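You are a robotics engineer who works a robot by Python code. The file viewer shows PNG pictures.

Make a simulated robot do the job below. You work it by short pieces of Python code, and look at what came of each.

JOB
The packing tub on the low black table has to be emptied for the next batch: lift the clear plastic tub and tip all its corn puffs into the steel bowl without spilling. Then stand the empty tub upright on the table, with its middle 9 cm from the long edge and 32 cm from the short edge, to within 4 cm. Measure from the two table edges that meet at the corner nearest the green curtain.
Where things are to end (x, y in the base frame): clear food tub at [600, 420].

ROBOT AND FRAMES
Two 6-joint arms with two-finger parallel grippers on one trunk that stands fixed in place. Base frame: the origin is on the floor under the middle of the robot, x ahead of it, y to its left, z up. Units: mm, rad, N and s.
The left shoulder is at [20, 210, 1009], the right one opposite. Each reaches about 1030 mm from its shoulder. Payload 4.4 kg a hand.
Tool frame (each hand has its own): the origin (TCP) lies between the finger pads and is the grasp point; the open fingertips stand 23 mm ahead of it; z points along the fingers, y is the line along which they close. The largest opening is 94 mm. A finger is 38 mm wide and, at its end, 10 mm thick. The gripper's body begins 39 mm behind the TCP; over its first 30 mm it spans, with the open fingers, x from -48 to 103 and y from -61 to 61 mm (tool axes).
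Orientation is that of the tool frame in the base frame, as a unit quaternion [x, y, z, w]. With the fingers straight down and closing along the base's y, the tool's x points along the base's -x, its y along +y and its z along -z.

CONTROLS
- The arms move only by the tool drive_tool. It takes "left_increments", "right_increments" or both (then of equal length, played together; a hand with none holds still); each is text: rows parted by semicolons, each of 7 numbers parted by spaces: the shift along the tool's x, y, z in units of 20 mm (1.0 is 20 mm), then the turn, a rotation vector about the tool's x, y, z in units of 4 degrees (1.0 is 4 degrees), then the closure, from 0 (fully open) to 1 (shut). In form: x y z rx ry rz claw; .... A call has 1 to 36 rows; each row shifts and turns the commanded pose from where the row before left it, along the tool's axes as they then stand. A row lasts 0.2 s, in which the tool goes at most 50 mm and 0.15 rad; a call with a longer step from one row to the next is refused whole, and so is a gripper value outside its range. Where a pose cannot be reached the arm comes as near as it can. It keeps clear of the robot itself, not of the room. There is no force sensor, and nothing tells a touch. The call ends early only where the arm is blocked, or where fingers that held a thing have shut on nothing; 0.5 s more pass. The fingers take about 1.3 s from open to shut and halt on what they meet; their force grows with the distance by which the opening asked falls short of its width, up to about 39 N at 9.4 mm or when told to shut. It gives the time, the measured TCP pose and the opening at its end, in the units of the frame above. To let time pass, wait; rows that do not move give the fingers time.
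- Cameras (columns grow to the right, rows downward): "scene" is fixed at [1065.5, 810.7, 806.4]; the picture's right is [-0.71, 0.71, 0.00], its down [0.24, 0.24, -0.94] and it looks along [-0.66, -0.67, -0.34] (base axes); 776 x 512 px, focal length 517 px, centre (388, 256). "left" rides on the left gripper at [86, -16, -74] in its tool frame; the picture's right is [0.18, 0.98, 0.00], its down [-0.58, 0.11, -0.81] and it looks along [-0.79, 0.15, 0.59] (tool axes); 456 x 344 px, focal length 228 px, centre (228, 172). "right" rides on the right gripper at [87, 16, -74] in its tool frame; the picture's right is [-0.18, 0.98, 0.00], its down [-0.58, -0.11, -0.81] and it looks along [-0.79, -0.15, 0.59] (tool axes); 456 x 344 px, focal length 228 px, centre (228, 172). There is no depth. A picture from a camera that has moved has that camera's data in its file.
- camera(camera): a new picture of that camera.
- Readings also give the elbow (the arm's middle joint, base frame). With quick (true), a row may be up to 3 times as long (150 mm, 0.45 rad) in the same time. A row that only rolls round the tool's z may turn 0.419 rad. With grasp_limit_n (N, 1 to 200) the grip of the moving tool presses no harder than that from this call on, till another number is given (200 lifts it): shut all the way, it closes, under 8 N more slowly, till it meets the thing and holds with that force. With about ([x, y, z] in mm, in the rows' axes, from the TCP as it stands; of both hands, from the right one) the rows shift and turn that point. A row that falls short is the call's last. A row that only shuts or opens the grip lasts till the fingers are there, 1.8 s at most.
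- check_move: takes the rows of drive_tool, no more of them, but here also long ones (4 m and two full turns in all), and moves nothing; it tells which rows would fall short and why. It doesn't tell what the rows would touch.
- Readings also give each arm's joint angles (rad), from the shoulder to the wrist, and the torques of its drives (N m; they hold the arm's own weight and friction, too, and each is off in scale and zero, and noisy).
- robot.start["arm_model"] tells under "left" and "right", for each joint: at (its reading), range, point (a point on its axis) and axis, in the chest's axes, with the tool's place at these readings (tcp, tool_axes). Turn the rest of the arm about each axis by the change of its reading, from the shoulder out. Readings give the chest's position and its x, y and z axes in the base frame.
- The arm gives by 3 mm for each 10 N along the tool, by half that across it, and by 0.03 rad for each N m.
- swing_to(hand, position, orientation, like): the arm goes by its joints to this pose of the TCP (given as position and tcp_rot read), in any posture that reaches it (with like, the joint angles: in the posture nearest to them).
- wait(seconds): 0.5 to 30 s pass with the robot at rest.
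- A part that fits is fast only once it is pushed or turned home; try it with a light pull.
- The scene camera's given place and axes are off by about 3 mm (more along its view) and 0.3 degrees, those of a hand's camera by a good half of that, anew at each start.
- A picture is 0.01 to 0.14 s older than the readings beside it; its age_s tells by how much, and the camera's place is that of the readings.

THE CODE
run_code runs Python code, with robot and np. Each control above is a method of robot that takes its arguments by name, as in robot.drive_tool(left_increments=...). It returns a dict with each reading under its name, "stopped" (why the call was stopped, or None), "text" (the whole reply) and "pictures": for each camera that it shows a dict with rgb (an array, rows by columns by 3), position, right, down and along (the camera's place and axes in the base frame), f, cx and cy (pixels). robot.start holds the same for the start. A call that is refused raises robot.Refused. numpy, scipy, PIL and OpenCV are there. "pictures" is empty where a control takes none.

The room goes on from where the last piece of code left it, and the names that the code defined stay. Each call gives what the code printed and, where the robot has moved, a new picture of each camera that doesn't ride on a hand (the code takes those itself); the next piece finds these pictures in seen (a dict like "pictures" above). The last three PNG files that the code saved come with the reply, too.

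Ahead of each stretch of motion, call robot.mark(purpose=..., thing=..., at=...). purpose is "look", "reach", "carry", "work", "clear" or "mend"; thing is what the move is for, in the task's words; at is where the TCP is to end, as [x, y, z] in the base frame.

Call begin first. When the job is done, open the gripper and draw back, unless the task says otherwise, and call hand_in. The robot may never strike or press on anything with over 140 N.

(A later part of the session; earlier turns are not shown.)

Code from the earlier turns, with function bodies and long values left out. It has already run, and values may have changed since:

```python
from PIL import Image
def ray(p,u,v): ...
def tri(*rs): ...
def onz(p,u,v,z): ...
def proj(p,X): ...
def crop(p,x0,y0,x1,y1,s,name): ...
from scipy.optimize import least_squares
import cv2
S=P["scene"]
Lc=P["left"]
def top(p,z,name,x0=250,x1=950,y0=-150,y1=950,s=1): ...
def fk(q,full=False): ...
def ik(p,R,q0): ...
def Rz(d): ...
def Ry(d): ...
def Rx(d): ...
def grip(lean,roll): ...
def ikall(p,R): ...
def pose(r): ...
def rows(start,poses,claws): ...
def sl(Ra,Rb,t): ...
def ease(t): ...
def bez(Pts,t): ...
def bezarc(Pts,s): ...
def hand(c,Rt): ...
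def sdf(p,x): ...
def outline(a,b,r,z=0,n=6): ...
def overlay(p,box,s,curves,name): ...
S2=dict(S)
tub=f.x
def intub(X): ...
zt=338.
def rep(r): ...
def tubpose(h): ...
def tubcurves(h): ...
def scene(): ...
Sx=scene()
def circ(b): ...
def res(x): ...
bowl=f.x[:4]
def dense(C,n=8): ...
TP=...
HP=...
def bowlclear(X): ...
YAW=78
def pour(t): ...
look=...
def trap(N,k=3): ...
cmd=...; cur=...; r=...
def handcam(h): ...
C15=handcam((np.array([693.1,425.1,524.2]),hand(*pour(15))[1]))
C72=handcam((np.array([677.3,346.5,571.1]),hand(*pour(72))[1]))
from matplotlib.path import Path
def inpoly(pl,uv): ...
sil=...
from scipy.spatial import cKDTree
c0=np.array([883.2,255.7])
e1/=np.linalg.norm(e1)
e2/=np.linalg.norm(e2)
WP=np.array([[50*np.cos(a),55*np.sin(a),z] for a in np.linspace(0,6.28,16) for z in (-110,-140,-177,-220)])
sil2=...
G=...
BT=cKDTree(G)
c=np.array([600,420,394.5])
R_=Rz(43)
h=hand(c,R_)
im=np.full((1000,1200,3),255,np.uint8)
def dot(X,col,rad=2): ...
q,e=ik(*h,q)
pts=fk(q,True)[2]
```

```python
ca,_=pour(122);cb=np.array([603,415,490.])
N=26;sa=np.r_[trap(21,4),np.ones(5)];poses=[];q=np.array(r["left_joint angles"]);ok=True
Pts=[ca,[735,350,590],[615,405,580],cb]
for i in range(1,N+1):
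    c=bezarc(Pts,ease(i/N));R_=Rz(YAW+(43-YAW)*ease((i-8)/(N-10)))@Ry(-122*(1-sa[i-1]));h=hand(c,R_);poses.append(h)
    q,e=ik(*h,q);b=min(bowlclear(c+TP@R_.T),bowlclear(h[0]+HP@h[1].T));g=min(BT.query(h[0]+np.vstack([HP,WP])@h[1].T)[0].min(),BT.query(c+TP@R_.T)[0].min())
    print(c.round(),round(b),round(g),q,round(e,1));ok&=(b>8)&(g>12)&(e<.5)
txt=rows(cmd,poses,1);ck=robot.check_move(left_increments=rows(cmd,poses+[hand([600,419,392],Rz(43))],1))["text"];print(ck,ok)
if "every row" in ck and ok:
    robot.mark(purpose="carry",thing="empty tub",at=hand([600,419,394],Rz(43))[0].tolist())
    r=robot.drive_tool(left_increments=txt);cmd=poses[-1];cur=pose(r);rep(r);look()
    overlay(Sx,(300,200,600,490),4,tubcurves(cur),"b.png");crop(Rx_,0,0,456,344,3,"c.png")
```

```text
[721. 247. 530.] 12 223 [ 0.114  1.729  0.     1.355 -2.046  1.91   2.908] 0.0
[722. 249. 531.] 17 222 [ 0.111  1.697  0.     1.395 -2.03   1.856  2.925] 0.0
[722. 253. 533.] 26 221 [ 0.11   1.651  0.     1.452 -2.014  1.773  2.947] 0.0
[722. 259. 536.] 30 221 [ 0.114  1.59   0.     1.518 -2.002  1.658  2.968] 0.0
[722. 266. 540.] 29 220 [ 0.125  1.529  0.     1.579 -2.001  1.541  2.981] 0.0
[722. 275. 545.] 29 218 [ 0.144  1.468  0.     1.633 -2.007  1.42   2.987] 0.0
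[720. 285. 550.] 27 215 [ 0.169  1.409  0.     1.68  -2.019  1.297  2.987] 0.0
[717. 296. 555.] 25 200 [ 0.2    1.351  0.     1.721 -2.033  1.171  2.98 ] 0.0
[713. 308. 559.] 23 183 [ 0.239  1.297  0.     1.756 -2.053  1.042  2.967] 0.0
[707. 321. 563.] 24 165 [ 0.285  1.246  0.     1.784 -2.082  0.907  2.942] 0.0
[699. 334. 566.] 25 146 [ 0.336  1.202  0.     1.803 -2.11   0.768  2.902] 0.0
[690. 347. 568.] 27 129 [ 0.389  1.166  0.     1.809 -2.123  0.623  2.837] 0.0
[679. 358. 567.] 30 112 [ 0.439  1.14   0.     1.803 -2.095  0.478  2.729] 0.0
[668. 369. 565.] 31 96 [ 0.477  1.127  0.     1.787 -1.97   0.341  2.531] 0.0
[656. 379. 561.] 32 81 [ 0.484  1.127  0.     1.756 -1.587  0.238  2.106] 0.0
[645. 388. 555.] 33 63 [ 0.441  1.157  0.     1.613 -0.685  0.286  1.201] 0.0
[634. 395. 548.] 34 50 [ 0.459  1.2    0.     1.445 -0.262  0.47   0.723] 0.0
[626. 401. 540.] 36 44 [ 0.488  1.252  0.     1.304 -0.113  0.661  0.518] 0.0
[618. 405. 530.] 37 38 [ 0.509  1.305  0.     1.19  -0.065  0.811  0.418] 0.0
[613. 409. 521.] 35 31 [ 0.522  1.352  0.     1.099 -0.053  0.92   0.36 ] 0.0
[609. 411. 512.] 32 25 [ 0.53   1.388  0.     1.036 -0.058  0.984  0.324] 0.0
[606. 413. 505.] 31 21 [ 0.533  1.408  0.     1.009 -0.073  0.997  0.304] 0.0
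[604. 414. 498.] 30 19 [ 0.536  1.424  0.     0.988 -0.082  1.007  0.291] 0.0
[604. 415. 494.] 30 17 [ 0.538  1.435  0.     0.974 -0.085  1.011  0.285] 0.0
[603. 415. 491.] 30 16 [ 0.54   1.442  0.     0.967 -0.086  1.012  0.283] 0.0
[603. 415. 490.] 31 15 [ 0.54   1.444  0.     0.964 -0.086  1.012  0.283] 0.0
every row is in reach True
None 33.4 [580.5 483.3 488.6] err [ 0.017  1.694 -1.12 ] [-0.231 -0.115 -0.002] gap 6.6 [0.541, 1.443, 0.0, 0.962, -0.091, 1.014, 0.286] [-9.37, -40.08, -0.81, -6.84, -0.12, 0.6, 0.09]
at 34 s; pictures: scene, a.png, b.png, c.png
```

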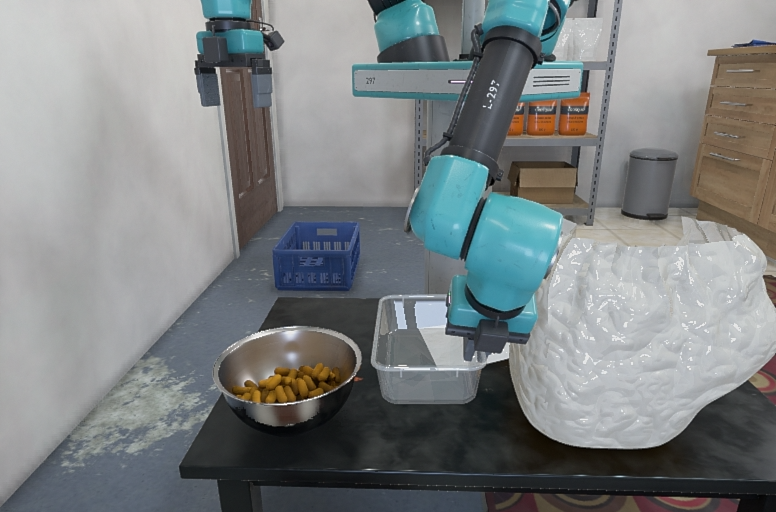

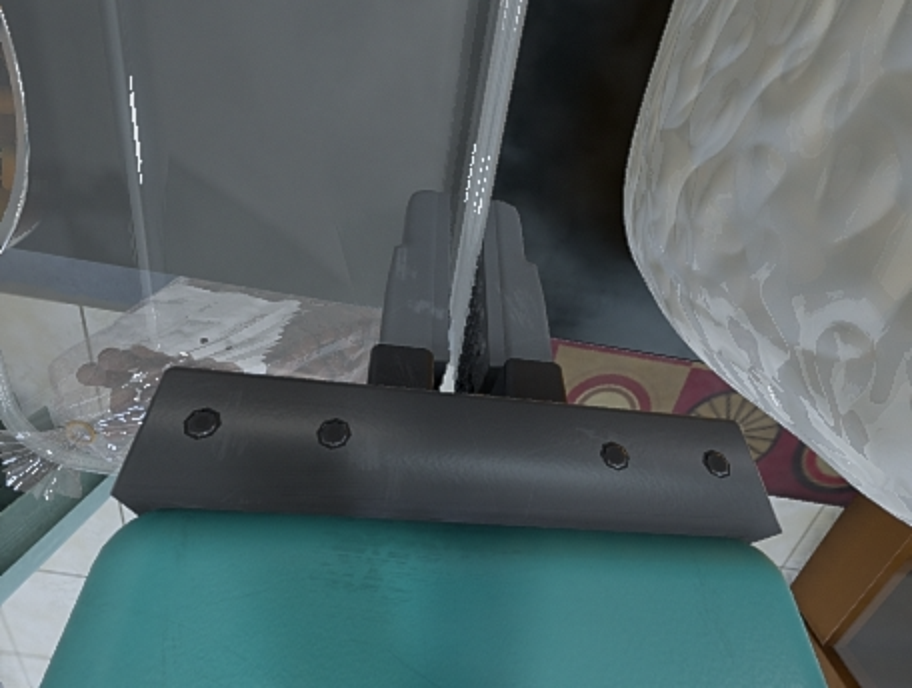

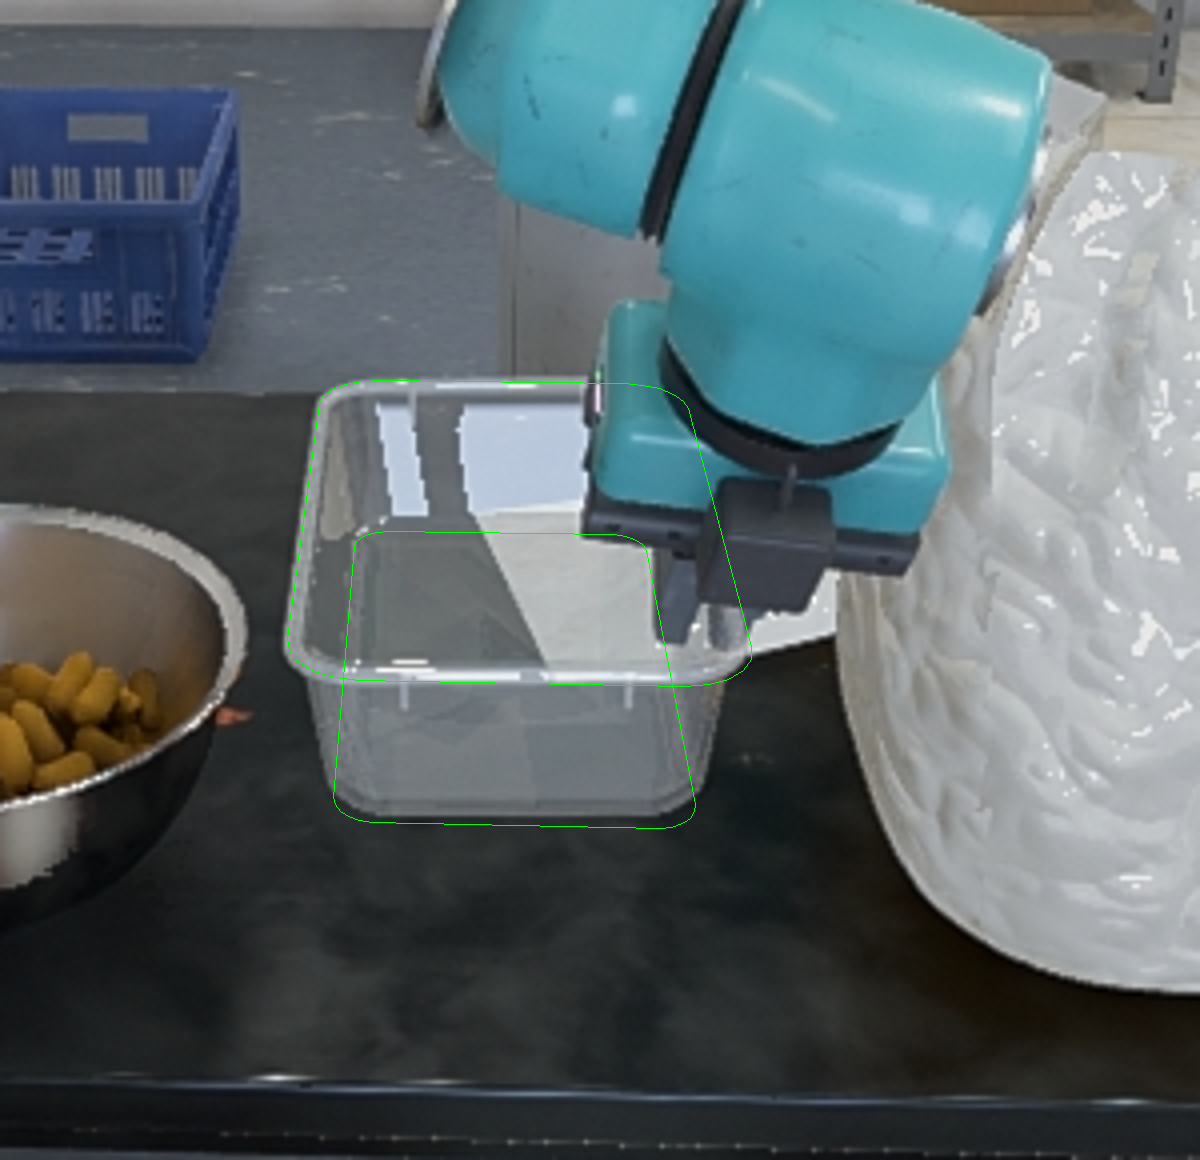

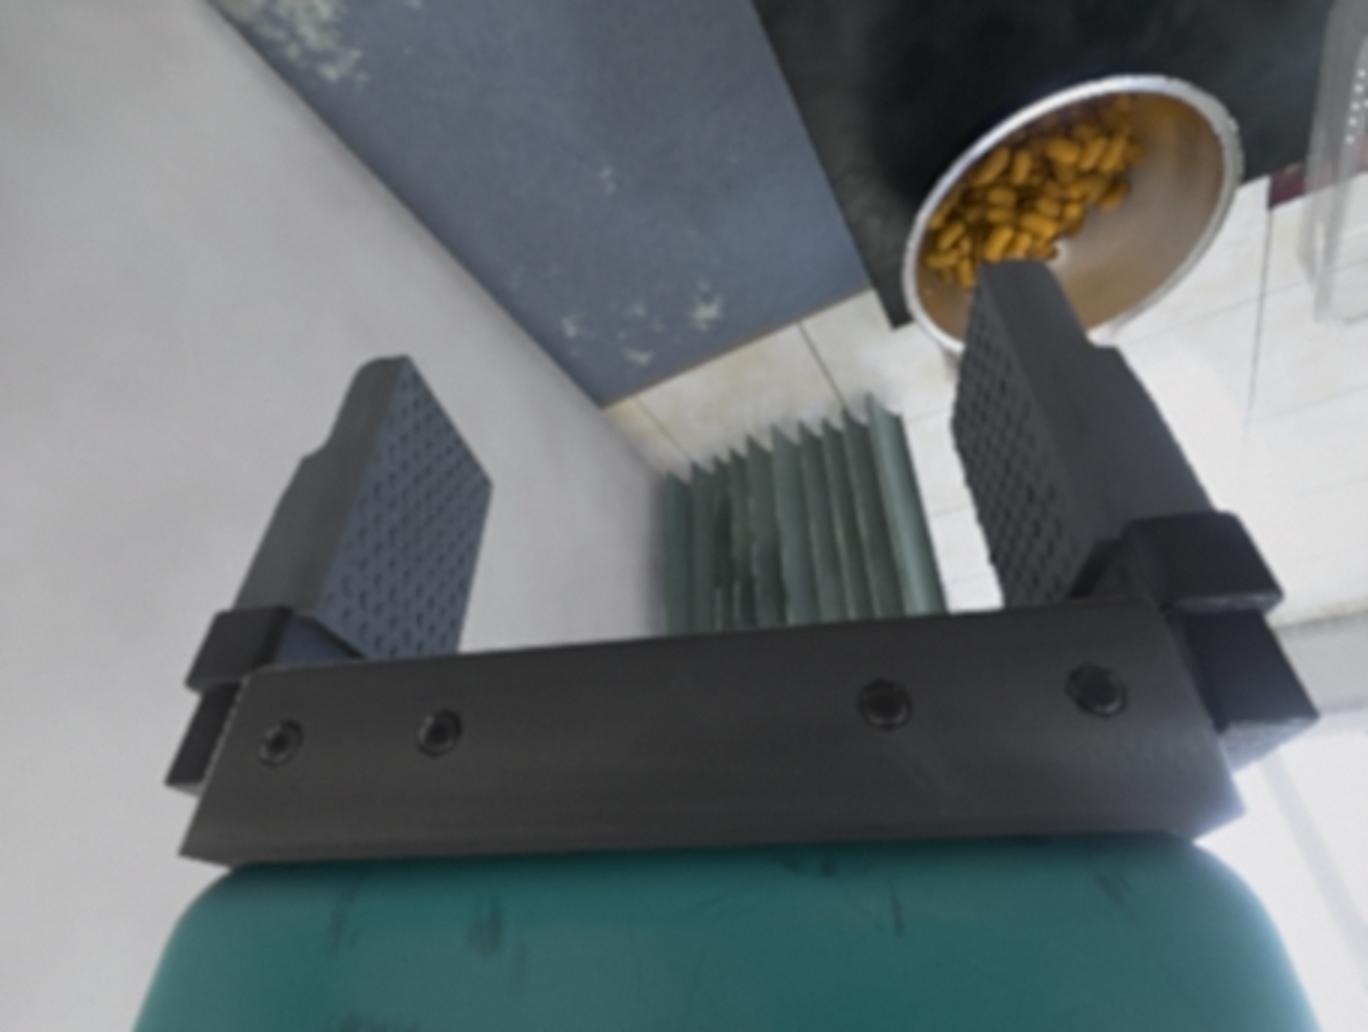

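```python
pl=np.array([(672,-1),(655,60),(632,140),(623,195),(632,255),(675,335),(740,395),(800,440),(850,483),(912,527),(4000,2700),(4000,-1)])/2
G=G[inpoly(pl,proj(Lx,G))|((G-Lx["position"])@Lx["along"]<20)|(proj(Lx,G)[:,1]<0)];BT=cKDTree(G)
HP2=np.vstack([HP,[[x,y,z] for x in (-32,32) for y in (-50,50) for z in (-60,-92)],WP])
for gx,gy,yw in [(598,421,43),(600,420,43),(601,417,43),(603,415,43),(606,411,43)]:
    c=np.array([gx,gy,394.5]);R_=Rz(yw);h=hand(c,R_)
    print(gx,gy,yw,"bowl",round(min(bowlclear(c+[0,0,dz]+TP@R_.T) for dz in range(0,100,10)),1),"bag",[float(BT.query(h[0]+[0,0,dz]+HP2@h[1].T)[0].min().round(1)) for dz in (0,25,50,100)],"edges",(c[:2]-c0)@e1,(c[:2]-c0)@e2)
print([ (onz(Lx,u/2,v/2,zt)[:2]-c0)@e2 for u,v in [(560,340),(690,359),(180,279)]])
```

```text
598 421 43 bowl 25.8 bag [4.5, 2.5, 2.5, 9.8] edges 315.46529564680526 95.50207879647212
600 420 43 bowl 23.7 bag [5.0, 2.6, 2.2, 11.6] edges 313.36940266188805 94.72366628407255
601 417 43 bowl 20.8 bag [5.9, 1.8, 1.2, 14.6] edges 310.4942583723362 96.04145842784081
603 415 43 bowl 18.0 bag [6.8, 4.2, 4.0, 16.9] edges 307.6674862685817 95.94584527542843
606 411 43 bowl 13.0 bag [10.0, 8.7, 8.1, 20.5] edges 302.69644899411264 96.48522490679707
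[np.float64(0.4342661950343352), np.float64(1.8003035133292584), np.float64(0.09664180090416137)]
at 34 s; pictures: none, as the robot has not moved
```

```python
ca=np.array([603,415,490.]);cb=np.array([602.5,414.5,395.])
Pts=[ca,[611,412,455],[610,412,425],cb]
N=10;poses=[hand(bezarc(Pts,ease(i/N)),Rz(43)) for i in range(1,N+1)]
print([(round(bowlclear(tubpose(h)[0]+TP@Rz(43).T)),round(BT.query(h[0]+HP2@h[1].T)[0].min())) for h in poses])
txt=rows(cmd,poses,1);ck=robot.check_move(left_increments=txt)["text"];print(ck)
if "every row" in ck:
    robot.mark(purpose="carry",thing="empty tub",at=poses[-1][0].tolist())
    r=robot.drive_tool(left_increments=txt);cmd=poses[-1];cur=pose(r);rep(r);look()
    overlay(Sx,(300,240,600,500),4,tubcurves(cur),"b.png");print(tubpose(cur))
```

```text
[(30, 15), (27, 14), (24, 12), (21, 9), (13, 9), (15, 8), (23, 9), (26, 7), (29, 5), (30, 6)]
every row is in reach
None 35.8 [579.  482.3 393.6] err [-0.983  1.194 -1.12 ] [0.097 0.025 0.029] gap 6.6 [0.578, 1.73, 0.0, 0.529, -0.089, 1.159, 0.236] [-9.57, -38.64, -1.0, -7.63, -0.38, 0.5, 0.22]
(array([601.536, 415.701, 394.005]), array([[ 0.731, -0.682, -0.001],
       [ 0.682,  0.731,  0.002],
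       [-0.   , -0.002,  1.   ]]))
at 36 s; pictures: scene, a.png, c.png, b.png
```

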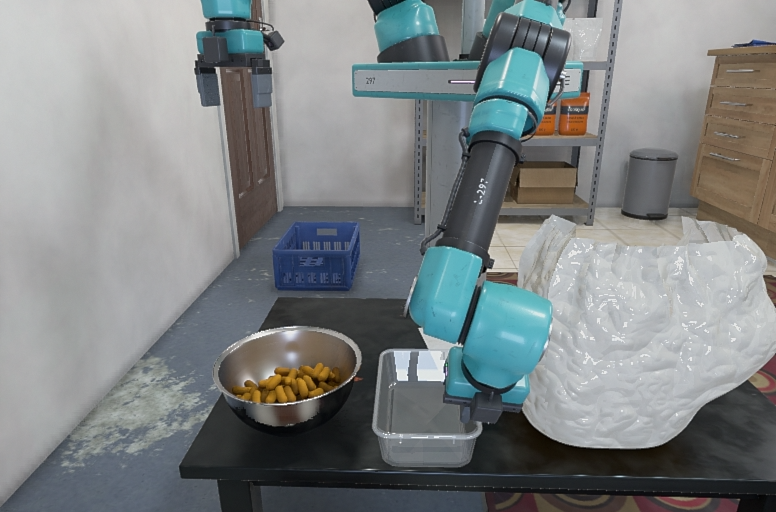

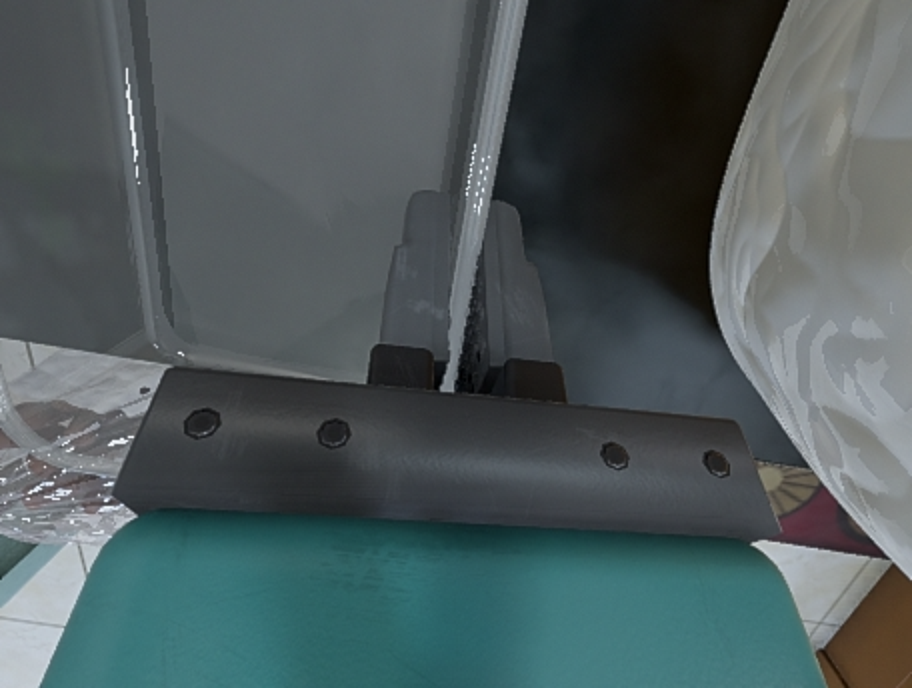

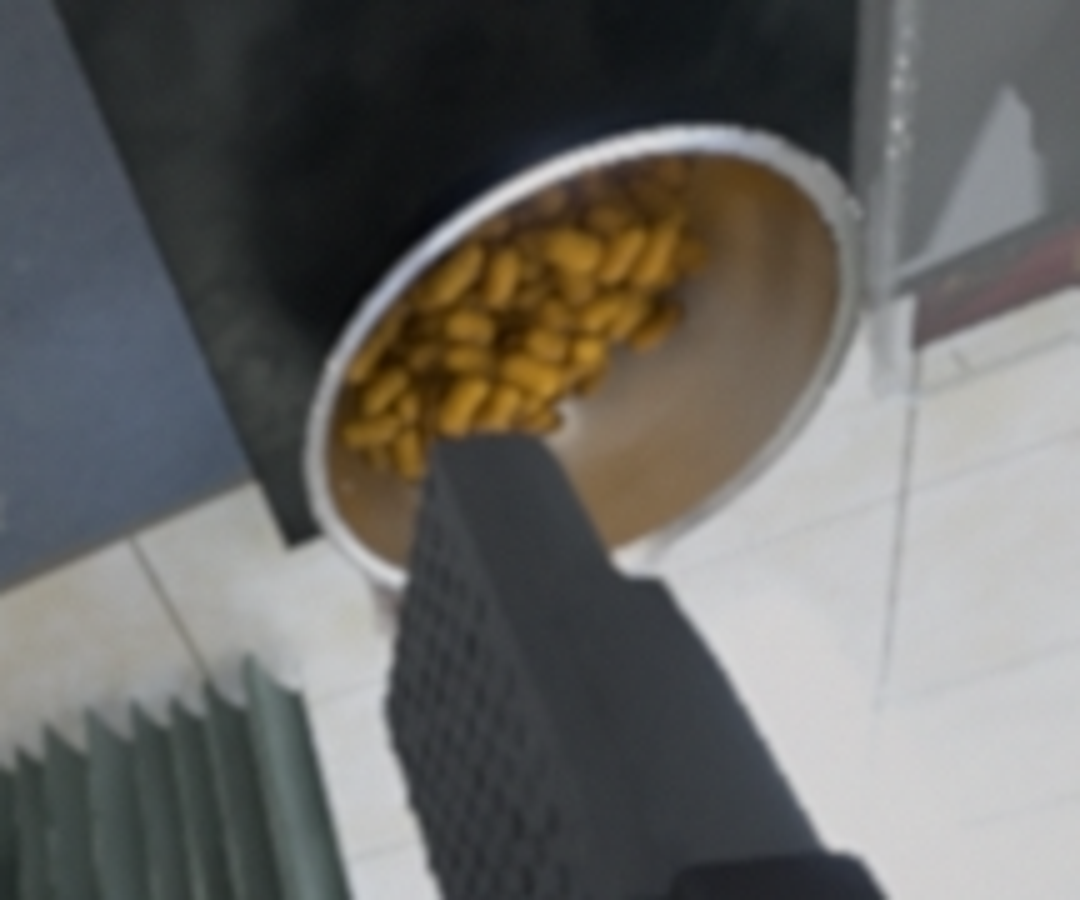

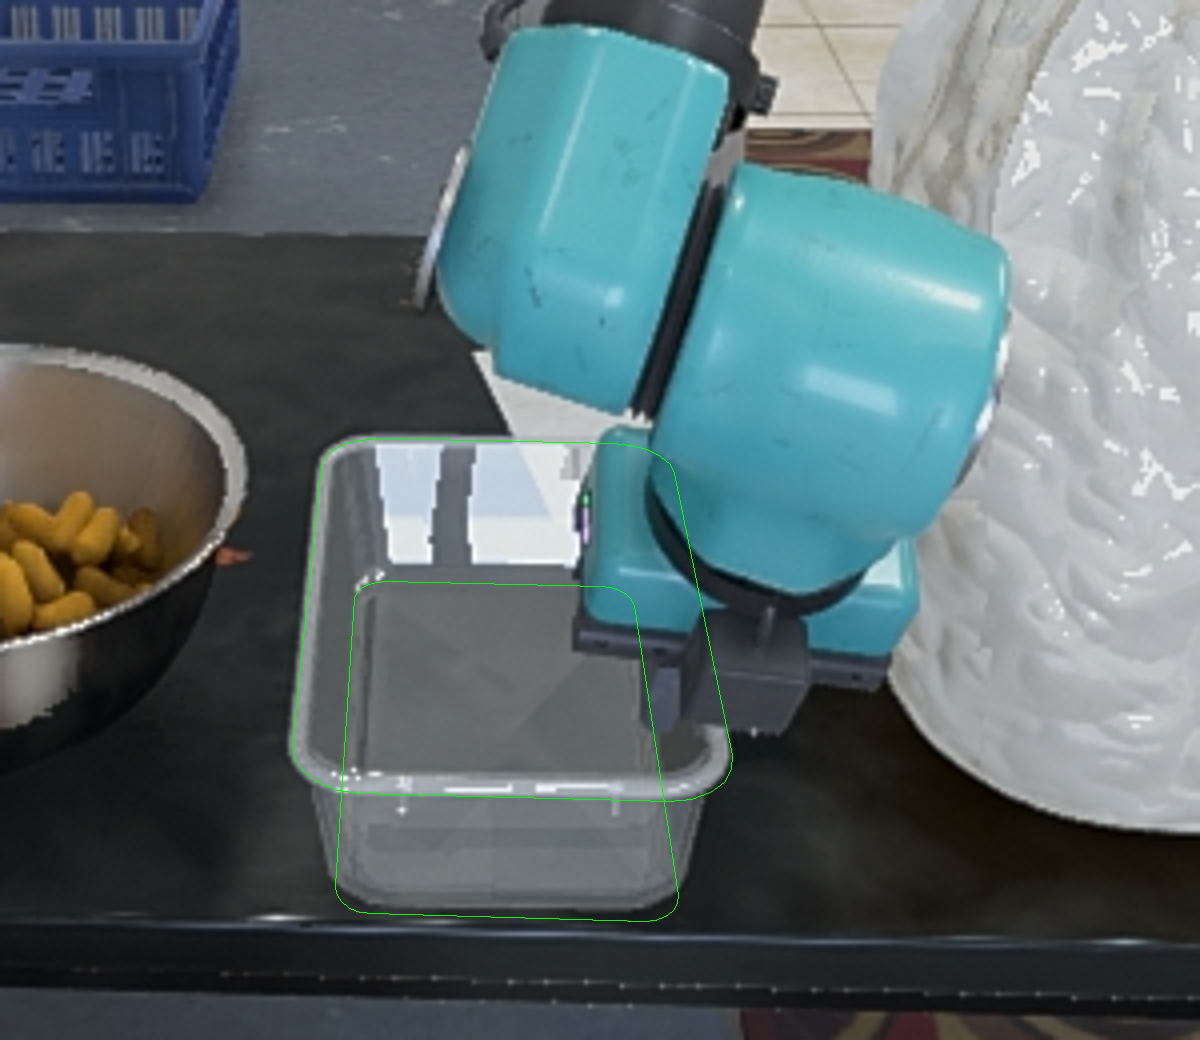

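```python
p0,R0=cmd
pe=np.array([610,450,600.])
Pts=[p0,p0+[25,18,90],[612,480,540],pe]
N=10;poses=[(p0,R0)]+[(bezarc(Pts,ease(i/N)),R0) for i in range(1,N+1)]
cl=[.7]*6+[.5,.3,.1,0,0]
print([(np.round(Rz(43).T@(h[0]-p0)).tolist(),round(BT.query(h[0]+HP2@h[1].T)[0].min())) for h in poses])
txt=rows(cmd,poses,cl);ck=robot.check_move(left_increments=txt)["text"];print(ck)
if "every row" in ck:
    robot.mark(purpose="clear",thing="empty tub",at=pe.tolist())
    r=robot.drive_tool(left_increments=txt);cmd=poses[-1];cur=pose(r);rep(r);look()
    c=np.array([601.5,415.7,394.5])
    overlay(Sx,(170,200,776,512),2,[c+outline(*tub[4:7])@Rz(43).T,circ(bowl)],"b.png")
    d=np.abs(Sx["rgb"].astype(int)-S["rgb"].astype(int)).clip(0,85)*3
    Image.fromarray(d.astype(np.uint8)).resize((1552,1024)).save("c.png")
```

```text
[([0.0, 0.0, 0.0], 6), ([2.0, -0.0, 5.0], 6), ([6.0, -1.0, 20.0], 10), ([12.0, -3.0, 43.0], 14), ([18.0, -7.0, 72.0], 20), ([20.0, -13.0, 104.0], 35), ([18.0, -21.0, 137.0], 48), ([13.0, -30.0, 165.0], 62), ([7.0, -37.0, 187.0], 75), ([2.0, -42.0, 201.0], 82), ([1.0, -43.0, 205.0], 85)]
every row is in reach
None 39.2 [610.4 449.3 600.4] err [ 0.4 -0.7  0.4] [-0.131 -0.45   0.087] gap 94.1 [0.44, 1.243, 0.0, 1.162, -0.056, 1.014, 0.363] [-9.72, -39.95, -1.13, -7.28, 0.1, 0.73, 0.09]
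at 39 s; pictures: scene, a.png, b.png, c.png
```

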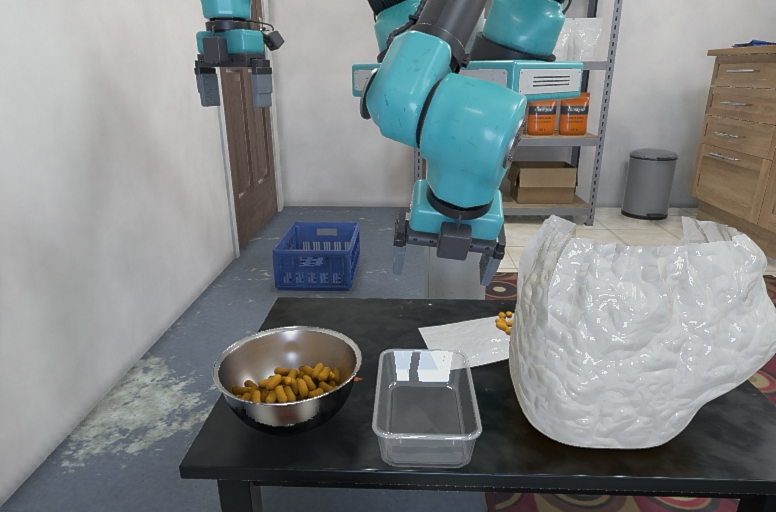

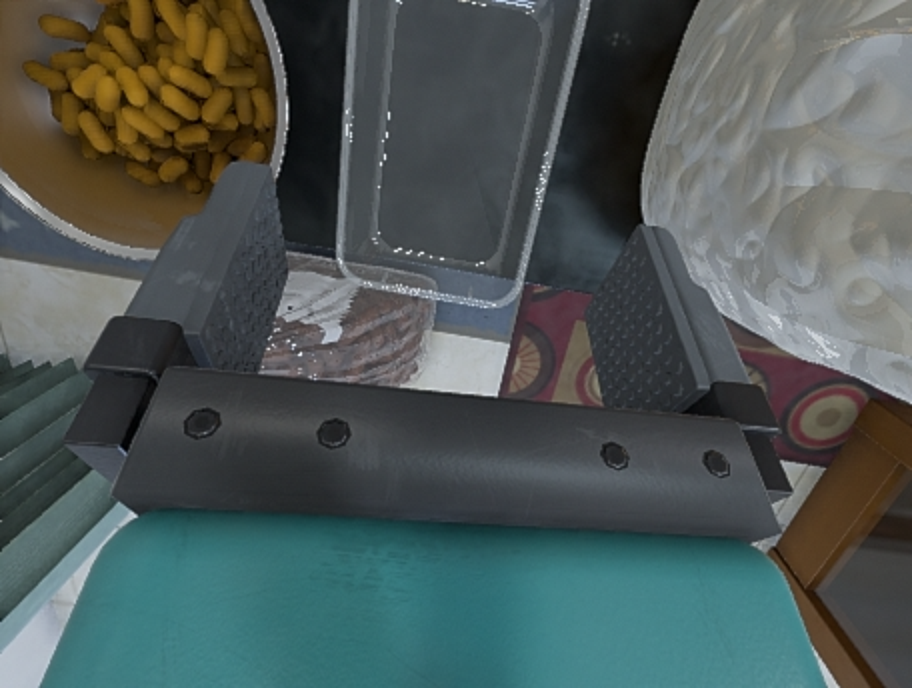

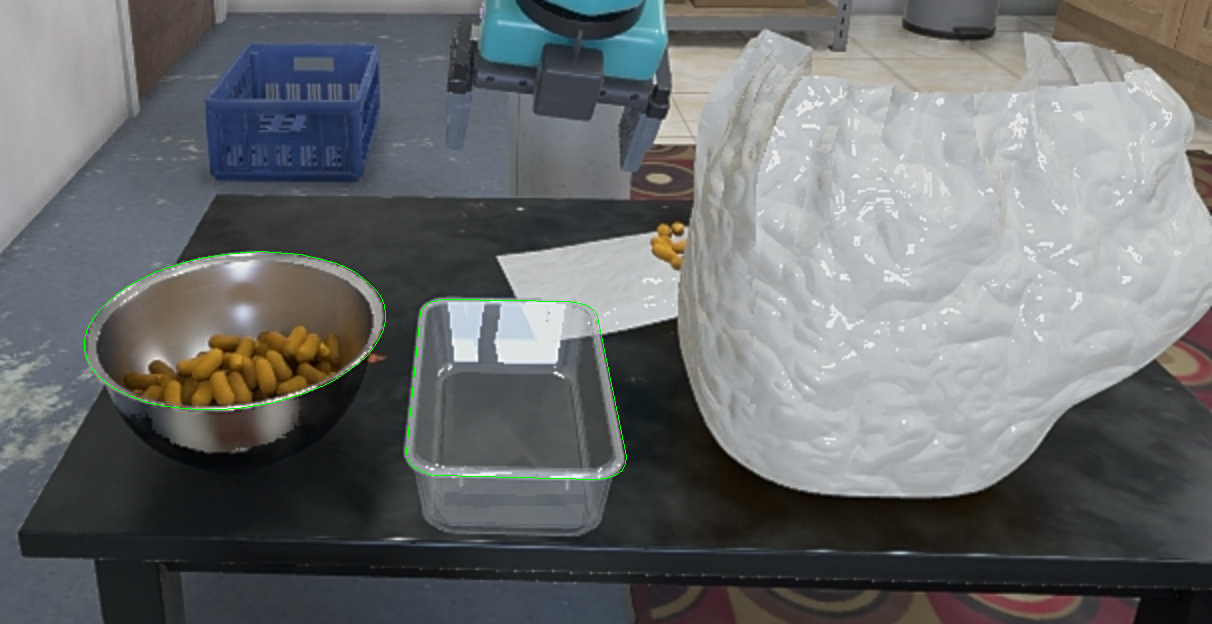

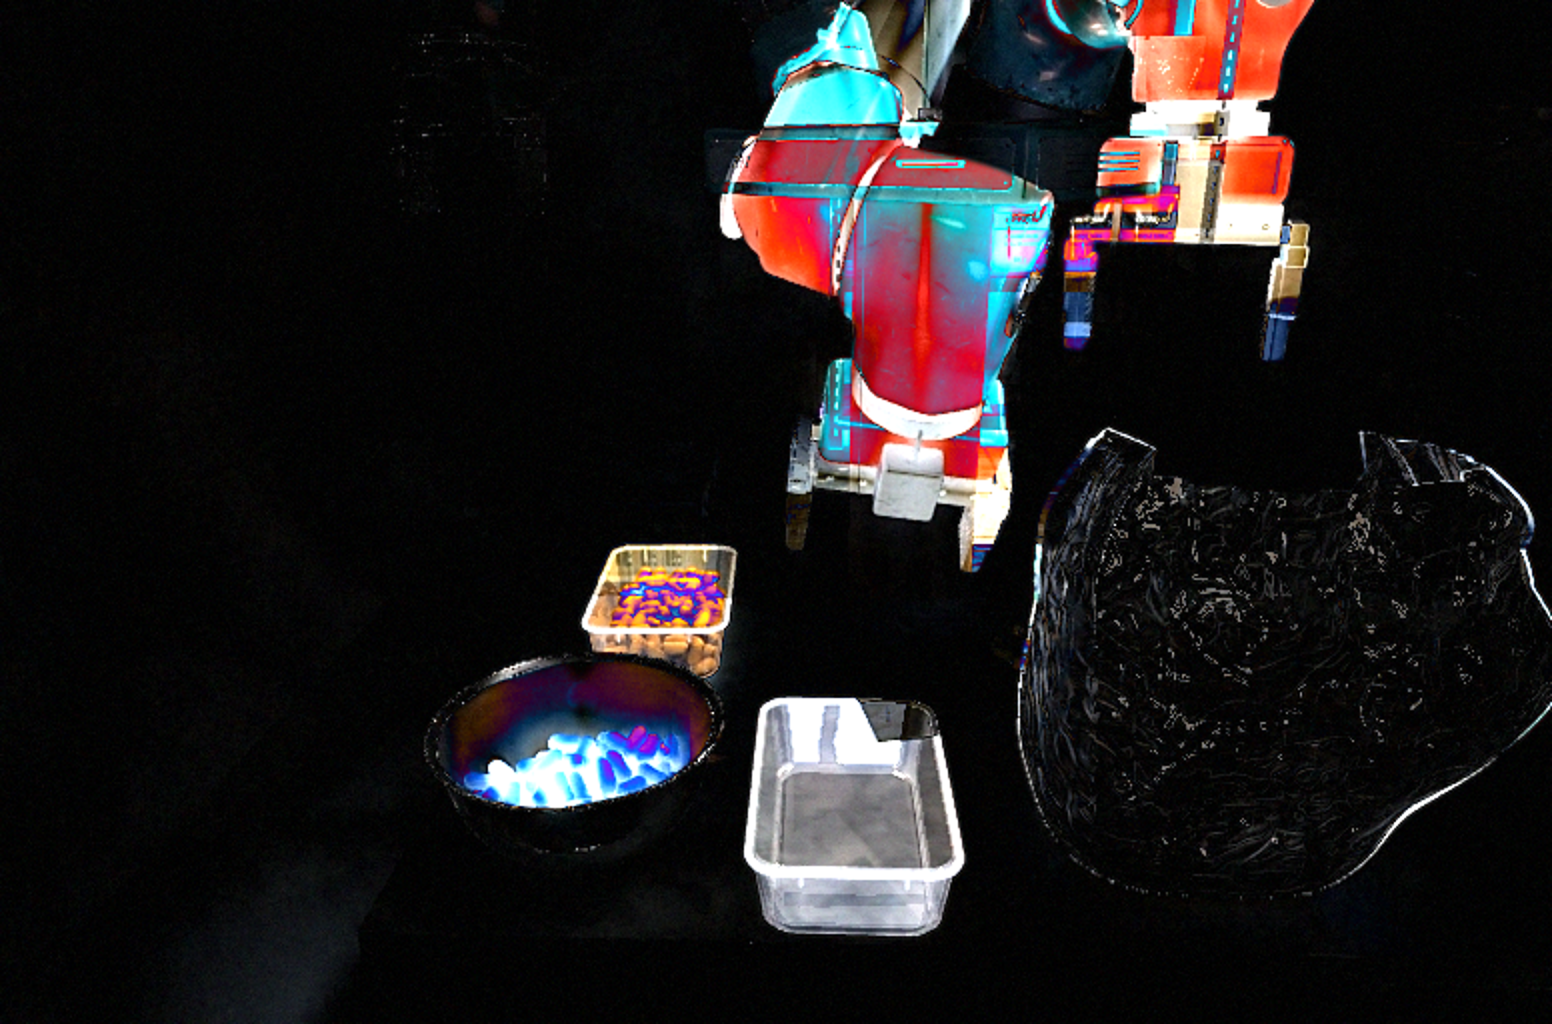

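```python
g0=cv2.cvtColor(S["rgb"],cv2.COLOR_RGB2GRAY).astype(float);g1=cv2.cvtColor(scene()["rgb"],cv2.COLOR_RGB2GRAY).astype(float)
for v,a,b in [(285,512,530),(375,503,520),(410,515,535),(290,755,776),(425,680,705)]:
    print(v,[(g[v,a:b]>120).sum() for g in (g0,g1)])
pts=np.array([(349,5),(343,130),(336,250),(345,276),(400,291),(480,306),(515,300),(530,255),(556,150),(589,5)])/2
def res(x):
    t=np.r_[x[:2],394.5,x[2],tub[4:]];return [sdf(onz(Lx,u,v,394.5),t) for u,v in pts]
f=least_squares(res,[601,416,43]);print(f.x,f.fun.round(1),"from long edge",(f.x[:2]-c0)@e2,"from short edge",(f.x[:2]-c0)@e1)
```

```text
285 [np.int64(10), np.int64(13)]
375 [np.int64(7), np.int64(9)]
410 [np.int64(12), np.int64(12)]
290 [np.int64(10), np.int64(12)]
425 [np.int64(8), np.int64(7)]
[599.538 414.486  43.006] [-0.3 -0.6 -0.1  0.1 -0.8  0.4  0.5 -0.6  0.1 -0.8] from long edge 98.82633240509082 from short edge 309.654625816006
at 39 s; pictures: none, as the robot has not moved
```

Request:
hand_in()

```text
Handed in.
```

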